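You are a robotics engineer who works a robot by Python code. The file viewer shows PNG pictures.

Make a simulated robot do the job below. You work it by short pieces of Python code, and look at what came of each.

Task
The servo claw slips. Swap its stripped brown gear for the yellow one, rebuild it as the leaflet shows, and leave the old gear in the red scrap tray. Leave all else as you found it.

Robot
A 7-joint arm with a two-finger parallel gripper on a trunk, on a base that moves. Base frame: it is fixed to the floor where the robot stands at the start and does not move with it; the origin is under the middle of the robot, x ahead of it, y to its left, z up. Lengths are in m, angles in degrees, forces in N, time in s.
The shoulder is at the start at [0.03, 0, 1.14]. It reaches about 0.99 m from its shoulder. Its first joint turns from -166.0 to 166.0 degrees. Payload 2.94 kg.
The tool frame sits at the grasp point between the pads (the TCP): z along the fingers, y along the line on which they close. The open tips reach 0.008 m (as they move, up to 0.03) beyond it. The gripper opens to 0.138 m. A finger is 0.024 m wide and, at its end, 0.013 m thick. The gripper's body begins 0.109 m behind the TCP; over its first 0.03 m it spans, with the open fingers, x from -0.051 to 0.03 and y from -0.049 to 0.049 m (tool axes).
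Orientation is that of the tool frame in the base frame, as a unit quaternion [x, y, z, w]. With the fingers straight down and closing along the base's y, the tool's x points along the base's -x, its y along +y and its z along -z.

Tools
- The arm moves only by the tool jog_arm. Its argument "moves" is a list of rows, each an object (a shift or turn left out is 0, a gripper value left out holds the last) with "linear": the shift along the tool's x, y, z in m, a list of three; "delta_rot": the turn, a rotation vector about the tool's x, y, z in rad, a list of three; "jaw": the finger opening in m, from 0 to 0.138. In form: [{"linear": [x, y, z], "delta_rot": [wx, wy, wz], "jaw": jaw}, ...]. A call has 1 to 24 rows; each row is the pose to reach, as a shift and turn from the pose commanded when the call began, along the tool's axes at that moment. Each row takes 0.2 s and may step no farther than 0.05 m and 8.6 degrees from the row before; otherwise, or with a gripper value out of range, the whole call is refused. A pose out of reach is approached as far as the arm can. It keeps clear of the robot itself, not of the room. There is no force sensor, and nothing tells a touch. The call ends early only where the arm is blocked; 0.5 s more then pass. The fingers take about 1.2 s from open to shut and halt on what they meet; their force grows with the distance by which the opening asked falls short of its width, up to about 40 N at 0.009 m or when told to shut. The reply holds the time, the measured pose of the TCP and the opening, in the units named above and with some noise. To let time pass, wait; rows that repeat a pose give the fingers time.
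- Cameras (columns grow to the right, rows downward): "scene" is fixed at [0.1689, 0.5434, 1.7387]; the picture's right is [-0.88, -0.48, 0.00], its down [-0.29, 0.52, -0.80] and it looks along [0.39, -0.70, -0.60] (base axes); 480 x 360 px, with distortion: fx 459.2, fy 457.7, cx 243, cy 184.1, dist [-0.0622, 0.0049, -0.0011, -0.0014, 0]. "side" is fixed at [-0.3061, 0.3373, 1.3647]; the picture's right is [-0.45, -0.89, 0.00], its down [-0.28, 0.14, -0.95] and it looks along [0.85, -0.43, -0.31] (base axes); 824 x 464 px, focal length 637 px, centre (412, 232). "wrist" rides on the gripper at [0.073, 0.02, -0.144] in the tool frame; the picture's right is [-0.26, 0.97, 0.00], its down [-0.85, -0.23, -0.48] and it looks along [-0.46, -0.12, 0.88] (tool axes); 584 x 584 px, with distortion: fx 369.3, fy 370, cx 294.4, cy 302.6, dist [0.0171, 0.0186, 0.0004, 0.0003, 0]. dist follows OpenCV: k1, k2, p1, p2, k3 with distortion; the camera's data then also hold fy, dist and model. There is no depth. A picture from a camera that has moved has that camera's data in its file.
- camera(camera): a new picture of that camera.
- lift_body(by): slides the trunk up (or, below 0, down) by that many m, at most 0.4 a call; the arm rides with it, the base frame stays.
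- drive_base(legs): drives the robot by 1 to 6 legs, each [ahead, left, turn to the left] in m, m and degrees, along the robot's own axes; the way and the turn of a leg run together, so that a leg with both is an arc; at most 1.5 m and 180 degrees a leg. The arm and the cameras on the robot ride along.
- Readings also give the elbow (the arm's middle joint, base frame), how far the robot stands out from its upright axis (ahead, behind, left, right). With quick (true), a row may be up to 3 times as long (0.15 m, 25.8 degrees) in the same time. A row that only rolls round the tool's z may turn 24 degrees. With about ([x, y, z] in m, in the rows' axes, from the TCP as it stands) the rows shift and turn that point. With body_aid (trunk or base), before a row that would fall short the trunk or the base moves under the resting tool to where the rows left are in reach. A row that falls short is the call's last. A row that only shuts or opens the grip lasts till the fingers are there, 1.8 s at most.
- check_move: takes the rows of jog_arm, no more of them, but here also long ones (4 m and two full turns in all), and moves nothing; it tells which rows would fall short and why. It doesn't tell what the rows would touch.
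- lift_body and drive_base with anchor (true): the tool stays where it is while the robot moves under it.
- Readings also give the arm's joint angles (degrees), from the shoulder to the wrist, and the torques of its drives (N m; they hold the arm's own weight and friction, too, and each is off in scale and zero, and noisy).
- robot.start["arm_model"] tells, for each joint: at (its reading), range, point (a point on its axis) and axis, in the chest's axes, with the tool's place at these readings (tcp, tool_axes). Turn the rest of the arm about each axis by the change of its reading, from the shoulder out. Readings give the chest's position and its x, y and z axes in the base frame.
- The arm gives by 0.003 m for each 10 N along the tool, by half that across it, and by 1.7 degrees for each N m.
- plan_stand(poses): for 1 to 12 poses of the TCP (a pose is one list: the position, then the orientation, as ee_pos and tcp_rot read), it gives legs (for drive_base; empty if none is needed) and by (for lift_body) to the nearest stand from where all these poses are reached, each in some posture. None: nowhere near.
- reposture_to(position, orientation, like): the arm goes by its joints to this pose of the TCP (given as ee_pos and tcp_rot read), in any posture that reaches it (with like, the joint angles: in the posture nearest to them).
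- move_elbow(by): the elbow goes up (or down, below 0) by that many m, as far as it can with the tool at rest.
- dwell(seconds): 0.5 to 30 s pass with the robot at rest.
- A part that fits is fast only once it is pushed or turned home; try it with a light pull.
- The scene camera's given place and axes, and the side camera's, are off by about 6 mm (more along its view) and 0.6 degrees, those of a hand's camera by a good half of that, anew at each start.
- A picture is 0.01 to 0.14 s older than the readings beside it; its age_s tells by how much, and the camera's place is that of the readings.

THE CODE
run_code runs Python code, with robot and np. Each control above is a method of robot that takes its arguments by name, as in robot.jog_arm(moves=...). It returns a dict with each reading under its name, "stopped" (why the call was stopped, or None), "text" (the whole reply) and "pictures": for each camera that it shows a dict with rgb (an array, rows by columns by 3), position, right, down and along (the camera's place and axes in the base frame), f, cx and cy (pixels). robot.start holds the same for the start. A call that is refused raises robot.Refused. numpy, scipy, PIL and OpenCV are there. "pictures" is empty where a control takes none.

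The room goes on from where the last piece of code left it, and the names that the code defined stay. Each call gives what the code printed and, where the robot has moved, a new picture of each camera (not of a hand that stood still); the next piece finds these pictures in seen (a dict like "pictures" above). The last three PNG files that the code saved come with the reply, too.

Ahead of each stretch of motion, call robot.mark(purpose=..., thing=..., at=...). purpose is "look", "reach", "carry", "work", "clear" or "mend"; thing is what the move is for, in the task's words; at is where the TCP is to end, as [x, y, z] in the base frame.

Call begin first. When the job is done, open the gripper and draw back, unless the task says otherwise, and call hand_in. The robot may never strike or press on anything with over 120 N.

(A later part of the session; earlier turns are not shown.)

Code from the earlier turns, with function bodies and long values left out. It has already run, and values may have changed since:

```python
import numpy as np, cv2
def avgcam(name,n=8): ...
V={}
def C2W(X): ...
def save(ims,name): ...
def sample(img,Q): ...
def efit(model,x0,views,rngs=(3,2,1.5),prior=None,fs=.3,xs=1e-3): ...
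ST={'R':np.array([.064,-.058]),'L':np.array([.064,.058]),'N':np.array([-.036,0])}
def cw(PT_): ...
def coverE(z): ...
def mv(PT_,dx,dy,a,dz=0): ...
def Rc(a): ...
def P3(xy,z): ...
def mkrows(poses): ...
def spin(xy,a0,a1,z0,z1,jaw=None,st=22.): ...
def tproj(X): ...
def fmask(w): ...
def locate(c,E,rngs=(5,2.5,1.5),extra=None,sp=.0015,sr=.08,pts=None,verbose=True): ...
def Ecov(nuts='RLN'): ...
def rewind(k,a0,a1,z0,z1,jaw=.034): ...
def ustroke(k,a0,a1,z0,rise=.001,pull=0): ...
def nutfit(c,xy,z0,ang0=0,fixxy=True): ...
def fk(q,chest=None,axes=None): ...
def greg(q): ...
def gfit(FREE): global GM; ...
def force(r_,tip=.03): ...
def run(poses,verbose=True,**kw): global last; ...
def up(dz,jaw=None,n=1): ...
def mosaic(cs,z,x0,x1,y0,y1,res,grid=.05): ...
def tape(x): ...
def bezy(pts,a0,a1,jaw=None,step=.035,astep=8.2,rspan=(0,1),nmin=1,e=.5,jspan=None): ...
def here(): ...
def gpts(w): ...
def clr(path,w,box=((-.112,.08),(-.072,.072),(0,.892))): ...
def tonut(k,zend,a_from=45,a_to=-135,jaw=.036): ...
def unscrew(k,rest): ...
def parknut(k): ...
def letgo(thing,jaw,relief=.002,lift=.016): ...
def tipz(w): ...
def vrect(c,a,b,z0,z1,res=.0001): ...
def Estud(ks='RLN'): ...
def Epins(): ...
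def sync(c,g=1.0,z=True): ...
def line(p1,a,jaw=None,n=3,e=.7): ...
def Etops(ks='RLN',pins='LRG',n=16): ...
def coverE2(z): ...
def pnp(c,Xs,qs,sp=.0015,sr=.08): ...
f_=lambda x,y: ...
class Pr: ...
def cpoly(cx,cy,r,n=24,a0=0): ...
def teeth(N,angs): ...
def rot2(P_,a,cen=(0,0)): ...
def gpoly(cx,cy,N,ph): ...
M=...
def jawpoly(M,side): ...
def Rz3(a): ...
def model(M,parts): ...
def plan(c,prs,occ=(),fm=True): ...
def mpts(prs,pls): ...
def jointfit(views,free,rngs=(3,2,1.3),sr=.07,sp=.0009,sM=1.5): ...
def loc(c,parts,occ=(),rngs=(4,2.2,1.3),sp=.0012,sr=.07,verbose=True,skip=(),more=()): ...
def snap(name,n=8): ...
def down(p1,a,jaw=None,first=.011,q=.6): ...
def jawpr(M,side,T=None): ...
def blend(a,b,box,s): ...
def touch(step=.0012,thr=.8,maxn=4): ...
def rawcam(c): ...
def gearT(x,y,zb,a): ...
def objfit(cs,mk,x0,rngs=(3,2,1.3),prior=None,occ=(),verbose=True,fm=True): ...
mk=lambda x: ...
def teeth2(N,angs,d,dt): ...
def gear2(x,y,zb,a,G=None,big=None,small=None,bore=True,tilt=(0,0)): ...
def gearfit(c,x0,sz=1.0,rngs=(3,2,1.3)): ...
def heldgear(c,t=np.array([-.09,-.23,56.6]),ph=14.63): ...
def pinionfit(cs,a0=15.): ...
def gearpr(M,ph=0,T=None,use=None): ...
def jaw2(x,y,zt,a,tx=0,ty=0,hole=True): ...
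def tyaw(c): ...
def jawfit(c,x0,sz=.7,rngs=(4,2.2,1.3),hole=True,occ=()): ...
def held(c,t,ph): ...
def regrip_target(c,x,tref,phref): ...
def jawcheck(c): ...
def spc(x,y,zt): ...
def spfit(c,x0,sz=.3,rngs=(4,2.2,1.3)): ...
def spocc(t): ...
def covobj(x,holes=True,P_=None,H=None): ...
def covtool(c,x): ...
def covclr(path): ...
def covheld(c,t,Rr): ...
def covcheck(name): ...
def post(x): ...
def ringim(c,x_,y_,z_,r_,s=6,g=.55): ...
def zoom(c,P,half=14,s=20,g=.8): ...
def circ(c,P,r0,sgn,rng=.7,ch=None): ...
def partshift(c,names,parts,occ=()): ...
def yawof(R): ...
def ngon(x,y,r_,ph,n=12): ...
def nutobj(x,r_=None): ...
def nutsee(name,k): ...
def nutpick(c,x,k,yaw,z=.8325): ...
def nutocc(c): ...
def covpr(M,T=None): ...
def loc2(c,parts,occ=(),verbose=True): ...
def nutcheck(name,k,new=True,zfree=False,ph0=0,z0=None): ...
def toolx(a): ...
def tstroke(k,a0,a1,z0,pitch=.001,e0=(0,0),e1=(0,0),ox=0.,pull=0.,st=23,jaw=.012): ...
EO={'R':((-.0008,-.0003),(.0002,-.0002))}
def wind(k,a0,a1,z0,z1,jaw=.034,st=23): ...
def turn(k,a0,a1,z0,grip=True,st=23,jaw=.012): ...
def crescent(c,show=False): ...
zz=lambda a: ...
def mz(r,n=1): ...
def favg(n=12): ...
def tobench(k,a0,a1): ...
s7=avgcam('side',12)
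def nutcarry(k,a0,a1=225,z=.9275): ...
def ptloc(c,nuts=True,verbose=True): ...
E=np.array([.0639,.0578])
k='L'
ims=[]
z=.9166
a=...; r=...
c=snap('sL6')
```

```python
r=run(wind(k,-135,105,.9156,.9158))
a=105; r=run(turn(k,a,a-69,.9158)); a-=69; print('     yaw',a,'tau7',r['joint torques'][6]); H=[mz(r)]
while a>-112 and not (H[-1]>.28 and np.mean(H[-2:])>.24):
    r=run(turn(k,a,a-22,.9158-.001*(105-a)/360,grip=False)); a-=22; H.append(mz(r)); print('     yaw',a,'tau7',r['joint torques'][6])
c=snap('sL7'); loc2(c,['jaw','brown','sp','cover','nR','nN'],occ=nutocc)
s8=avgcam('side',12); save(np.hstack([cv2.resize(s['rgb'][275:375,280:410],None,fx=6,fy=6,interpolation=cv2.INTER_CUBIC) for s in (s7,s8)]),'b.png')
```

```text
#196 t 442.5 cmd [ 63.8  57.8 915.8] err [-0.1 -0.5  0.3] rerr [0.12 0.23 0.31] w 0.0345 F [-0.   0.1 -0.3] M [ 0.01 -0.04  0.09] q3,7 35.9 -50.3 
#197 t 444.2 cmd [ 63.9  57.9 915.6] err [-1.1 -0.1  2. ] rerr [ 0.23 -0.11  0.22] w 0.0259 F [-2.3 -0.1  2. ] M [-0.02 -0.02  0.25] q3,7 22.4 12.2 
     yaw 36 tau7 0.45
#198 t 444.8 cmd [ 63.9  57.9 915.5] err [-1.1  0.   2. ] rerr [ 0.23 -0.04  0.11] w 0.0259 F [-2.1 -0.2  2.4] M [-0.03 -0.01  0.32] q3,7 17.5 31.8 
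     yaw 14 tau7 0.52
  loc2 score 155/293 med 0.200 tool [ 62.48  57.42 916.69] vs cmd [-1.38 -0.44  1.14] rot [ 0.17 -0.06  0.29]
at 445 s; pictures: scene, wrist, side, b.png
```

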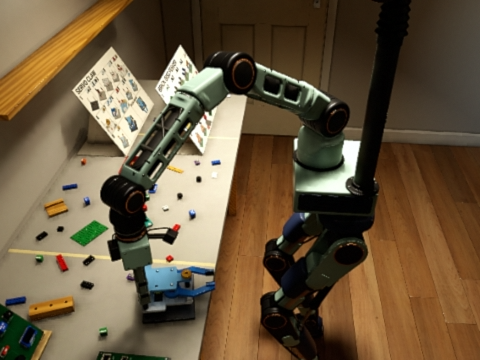

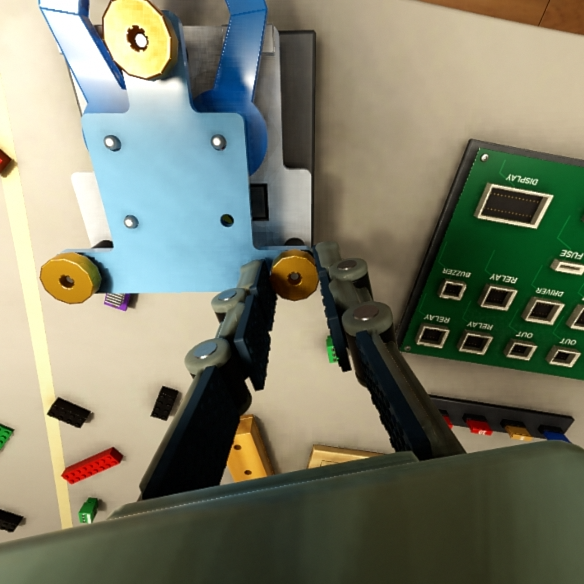

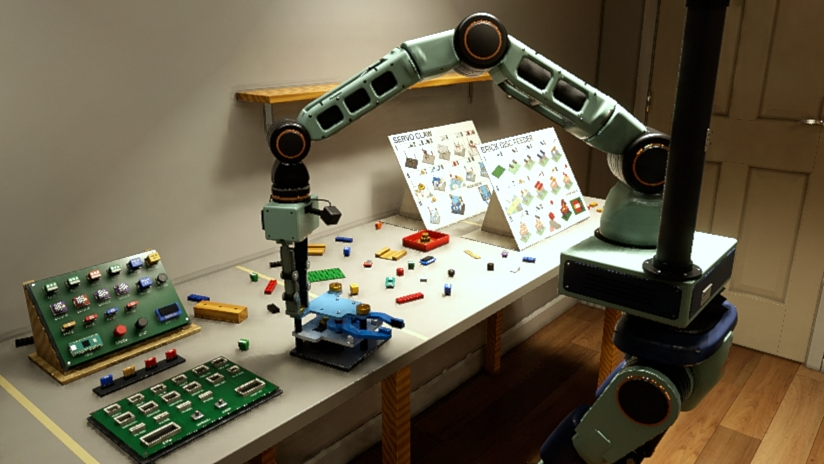

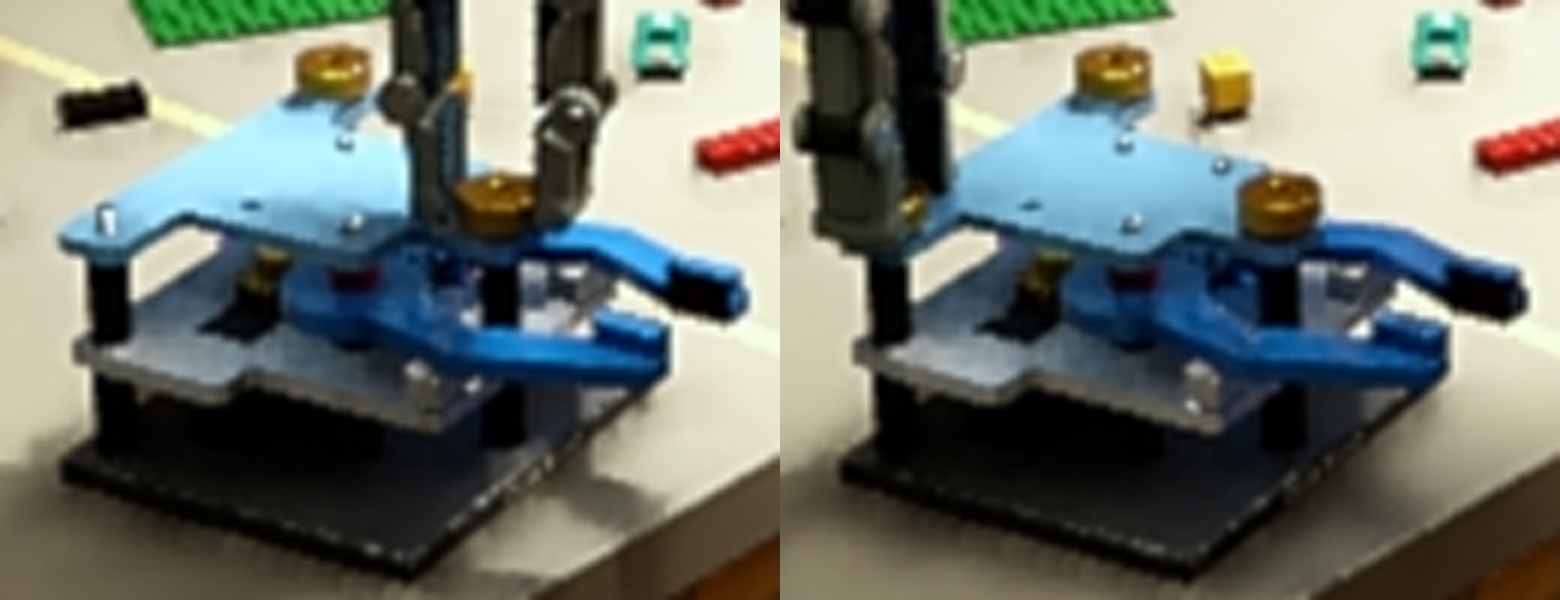

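```python
h=here(); end=[.03,.0,1.04]
robot.mark(purpose='clear',thing='servo claw',at=[float(a) for a in C2W(end)])
path=[(C2W(h),Rc(a),.037),(P3(h[:2],.932),Rc(a),.037)]+bezy([[*h[:2],.932],[*h[:2],.99],end],a,0,.09,step=.03)
r=run(path+[path[-1]])
c=snap('fin'); loc2(c,['jaw','brown','sp','cover','nR','nN','nL'])
save(cv2.resize(c['rgb'][40:400,150:450],None,fx=3,fy=3,interpolation=cv2.INTER_CUBIC),'a.png')
sf=avgcam('side',12); cf=avgcam('scene',12)
st_=robot.start['pictures']
save(np.vstack([cv2.resize(s['rgb'][200:464,0:620],None,fx=2.2,fy=2.2,interpolation=cv2.INTER_CUBIC) for s in (st_['side'],sf)]),'b.png')
save(np.hstack([cv2.resize(s['rgb'][60:360,0:260],None,fx=3,fy=3,interpolation=cv2.INTER_CUBIC) for s in (st_['scene'],cf)]),'c.png')
```

```text
#199 t 447.3 cmd [  30.    0. 1040.] err [-1.8  0.8 -0.2] rerr [-0.11  0.03  0.1 ] w 0.0897 F [ 0.1  0.  -0.9] M [ 0.02 -0.    0.03] q3,7 16.3 40.8 
  loc2 score 335/466 med 0.075 tool [  29.85   -0.4  1038.07] vs cmd [-0.15 -0.4  -1.93] rot [0.17 0.05 0.12]
at 447 s; pictures: scene, wrist, side, a.png, b.png, c.png
```

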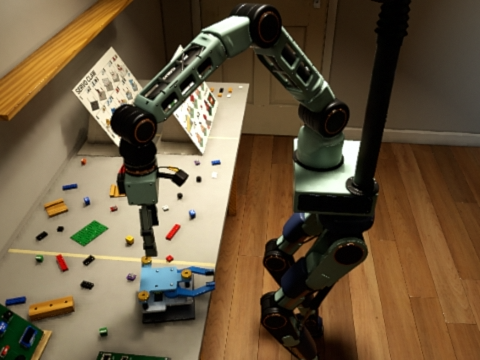

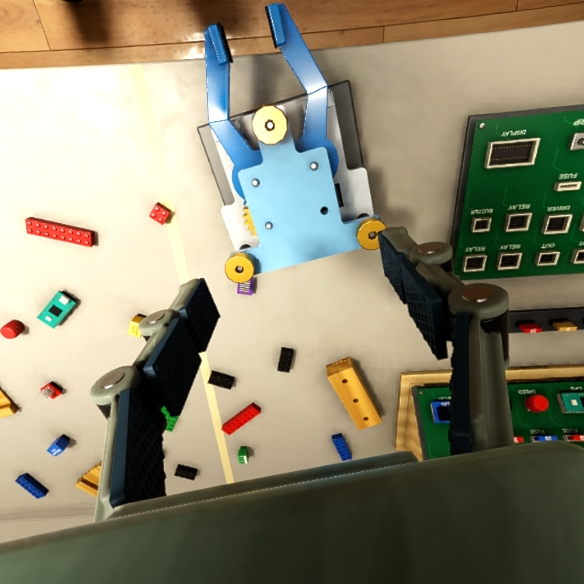

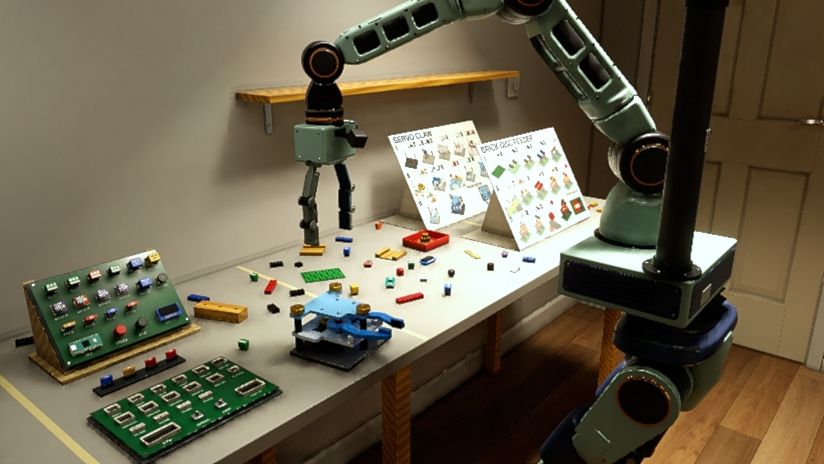

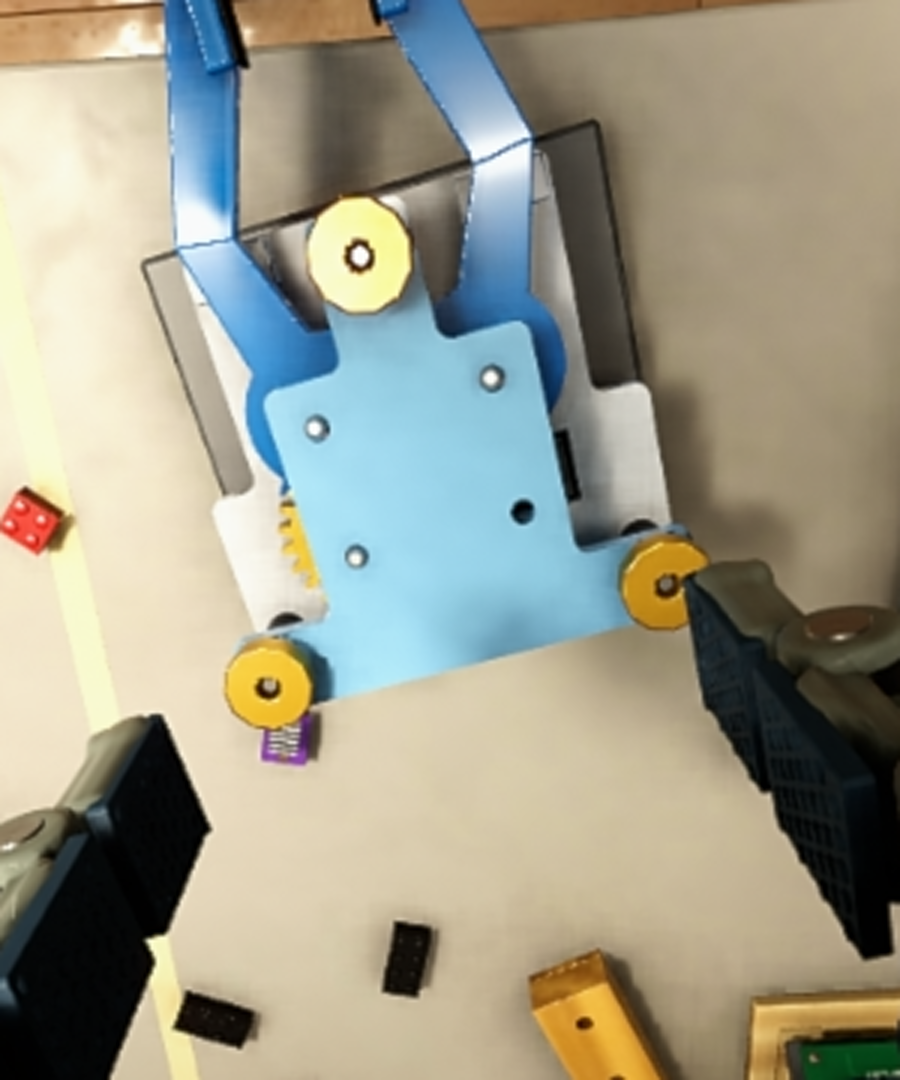

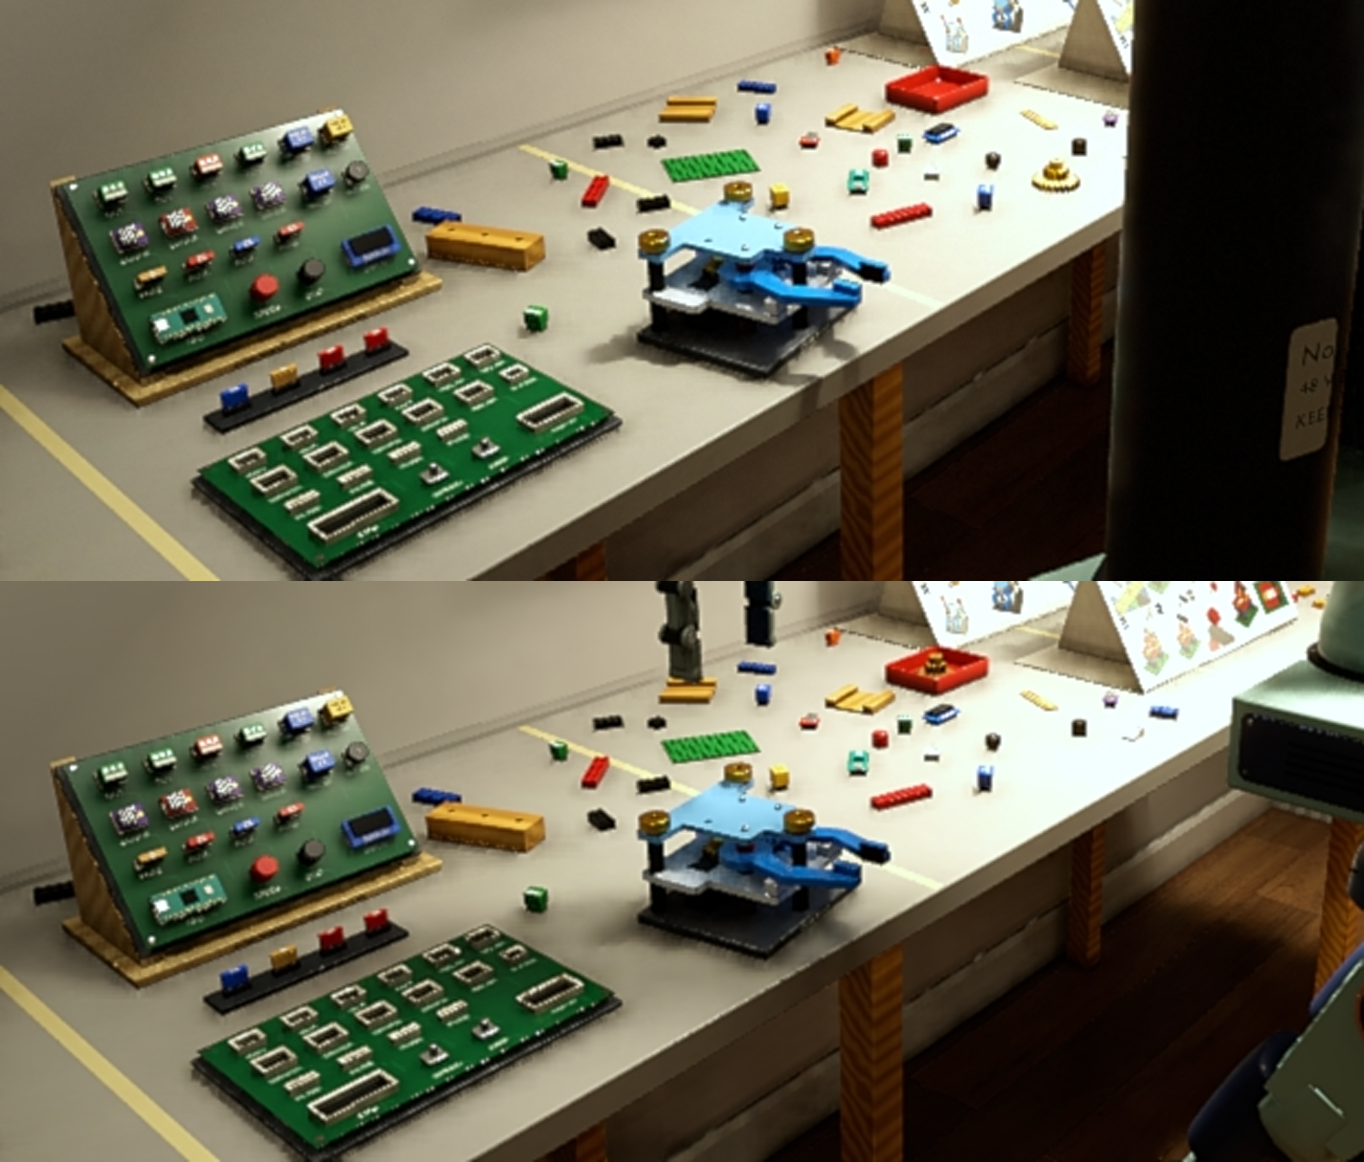

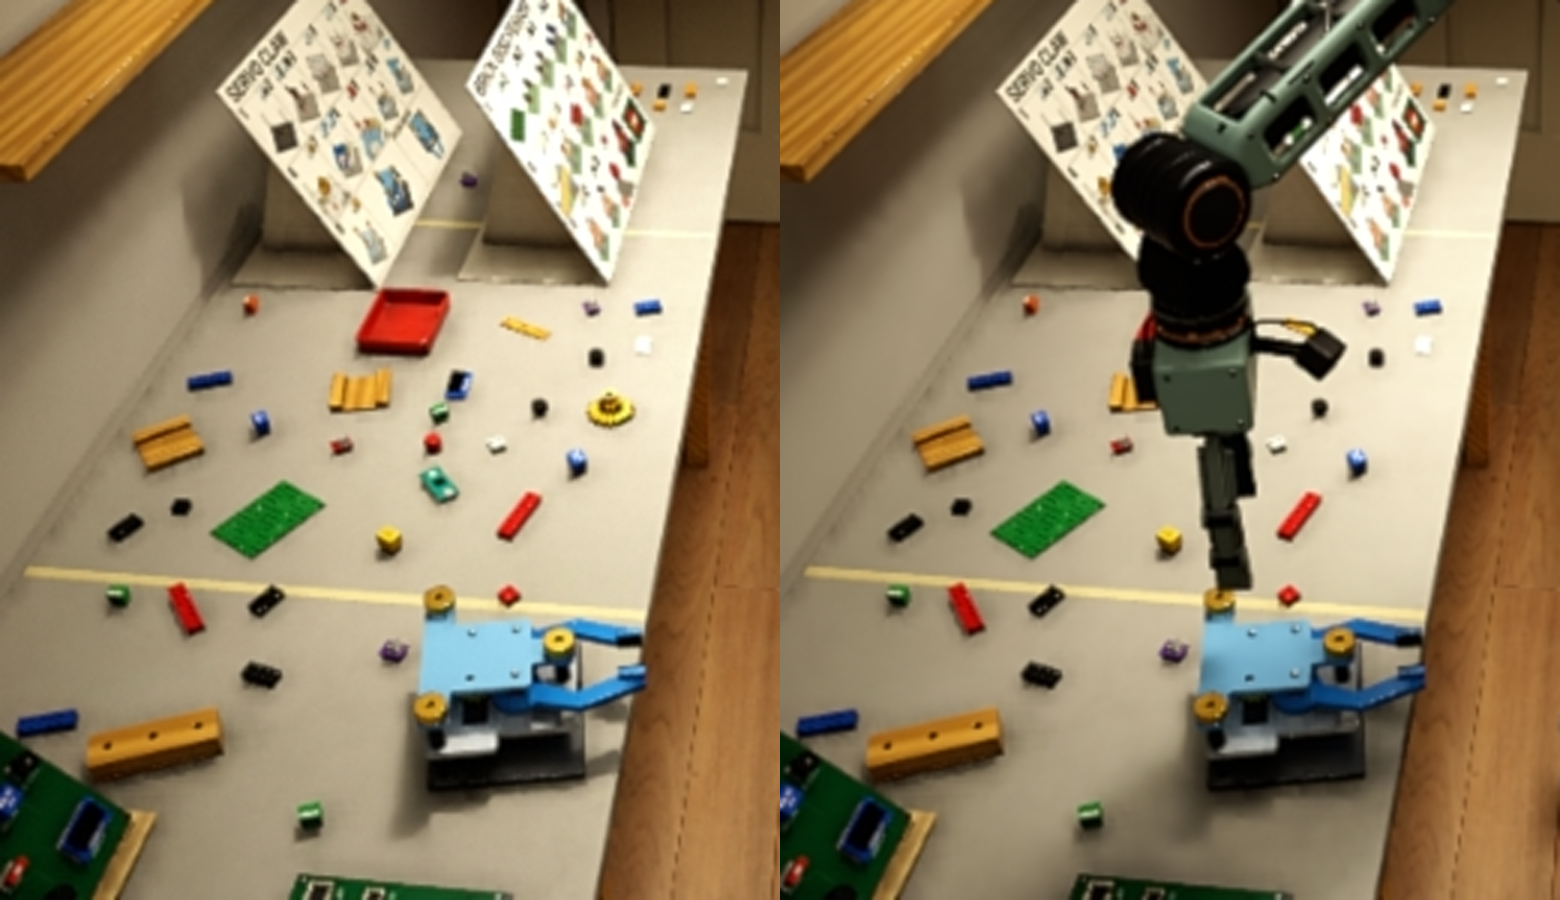

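```python
save(np.hstack([cv2.resize(s['rgb'][275:375,280:410],None,fx=6,fy=6,interpolation=cv2.INTER_CUBIC) for s in (st_['side'],sf)]),'b.png')
save(cv2.resize(sf['rgb'][220:260,395:460],None,fx=12,fy=12,interpolation=cv2.INTER_CUBIC),'c.png')
c=V['fin']; x0=np.array([30,0,876.6,0,0,0.])
objfit([c],lambda x:covobj(x,False),x0,rngs=(2,1.3),prior=lambda x:(x[4:6]-x0[4:6])/2.,occ=[p for p in model(M,['nR','nN','nL']) if p.name=='nut'])
for nm in (['jawL'],['jawR']): print(partshift(c,nm,['jaw','brown','sp','cover','nR','nN','nL']))
```

```text
obj [ 29.98   0.13 876.94  -0.07   0.14   0.15] n 128 med 0.076
jawL [-0.78 -0.56  0.17] n54 0.26
jawR [-0.06  0.01  0.07] n65 0.16
at 447 s; pictures: b.png, c.png
```

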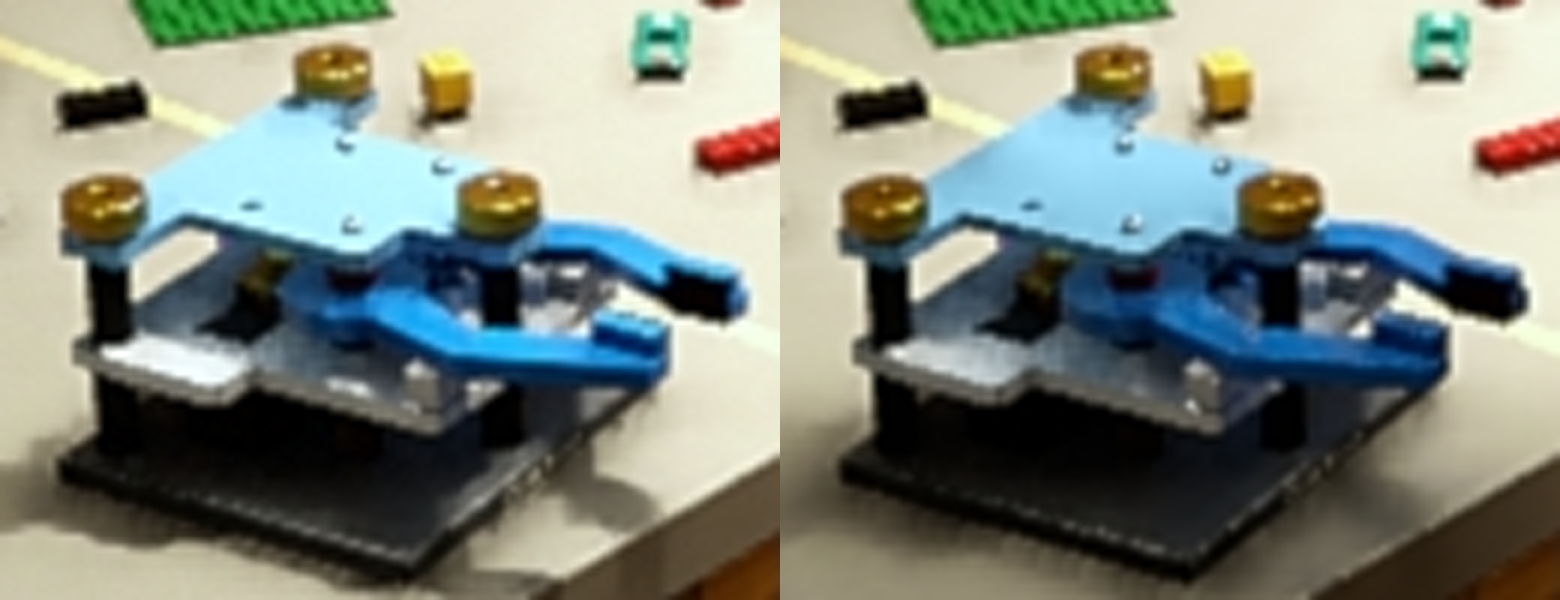

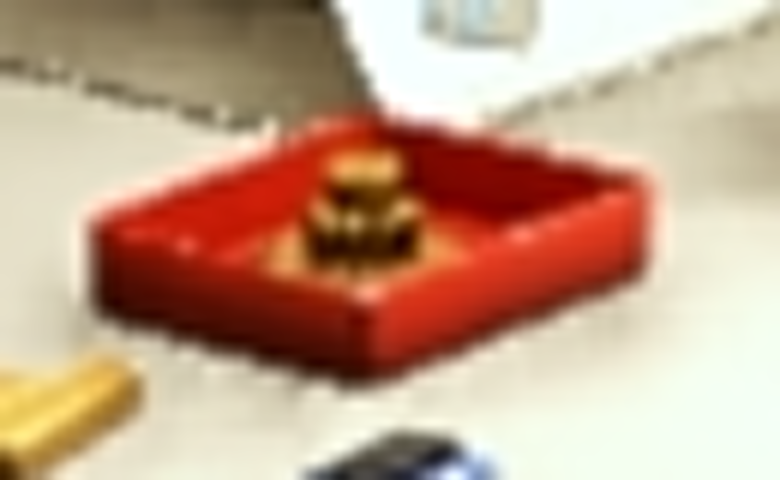

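Request:
hand_in()

```text
Handed in.
```

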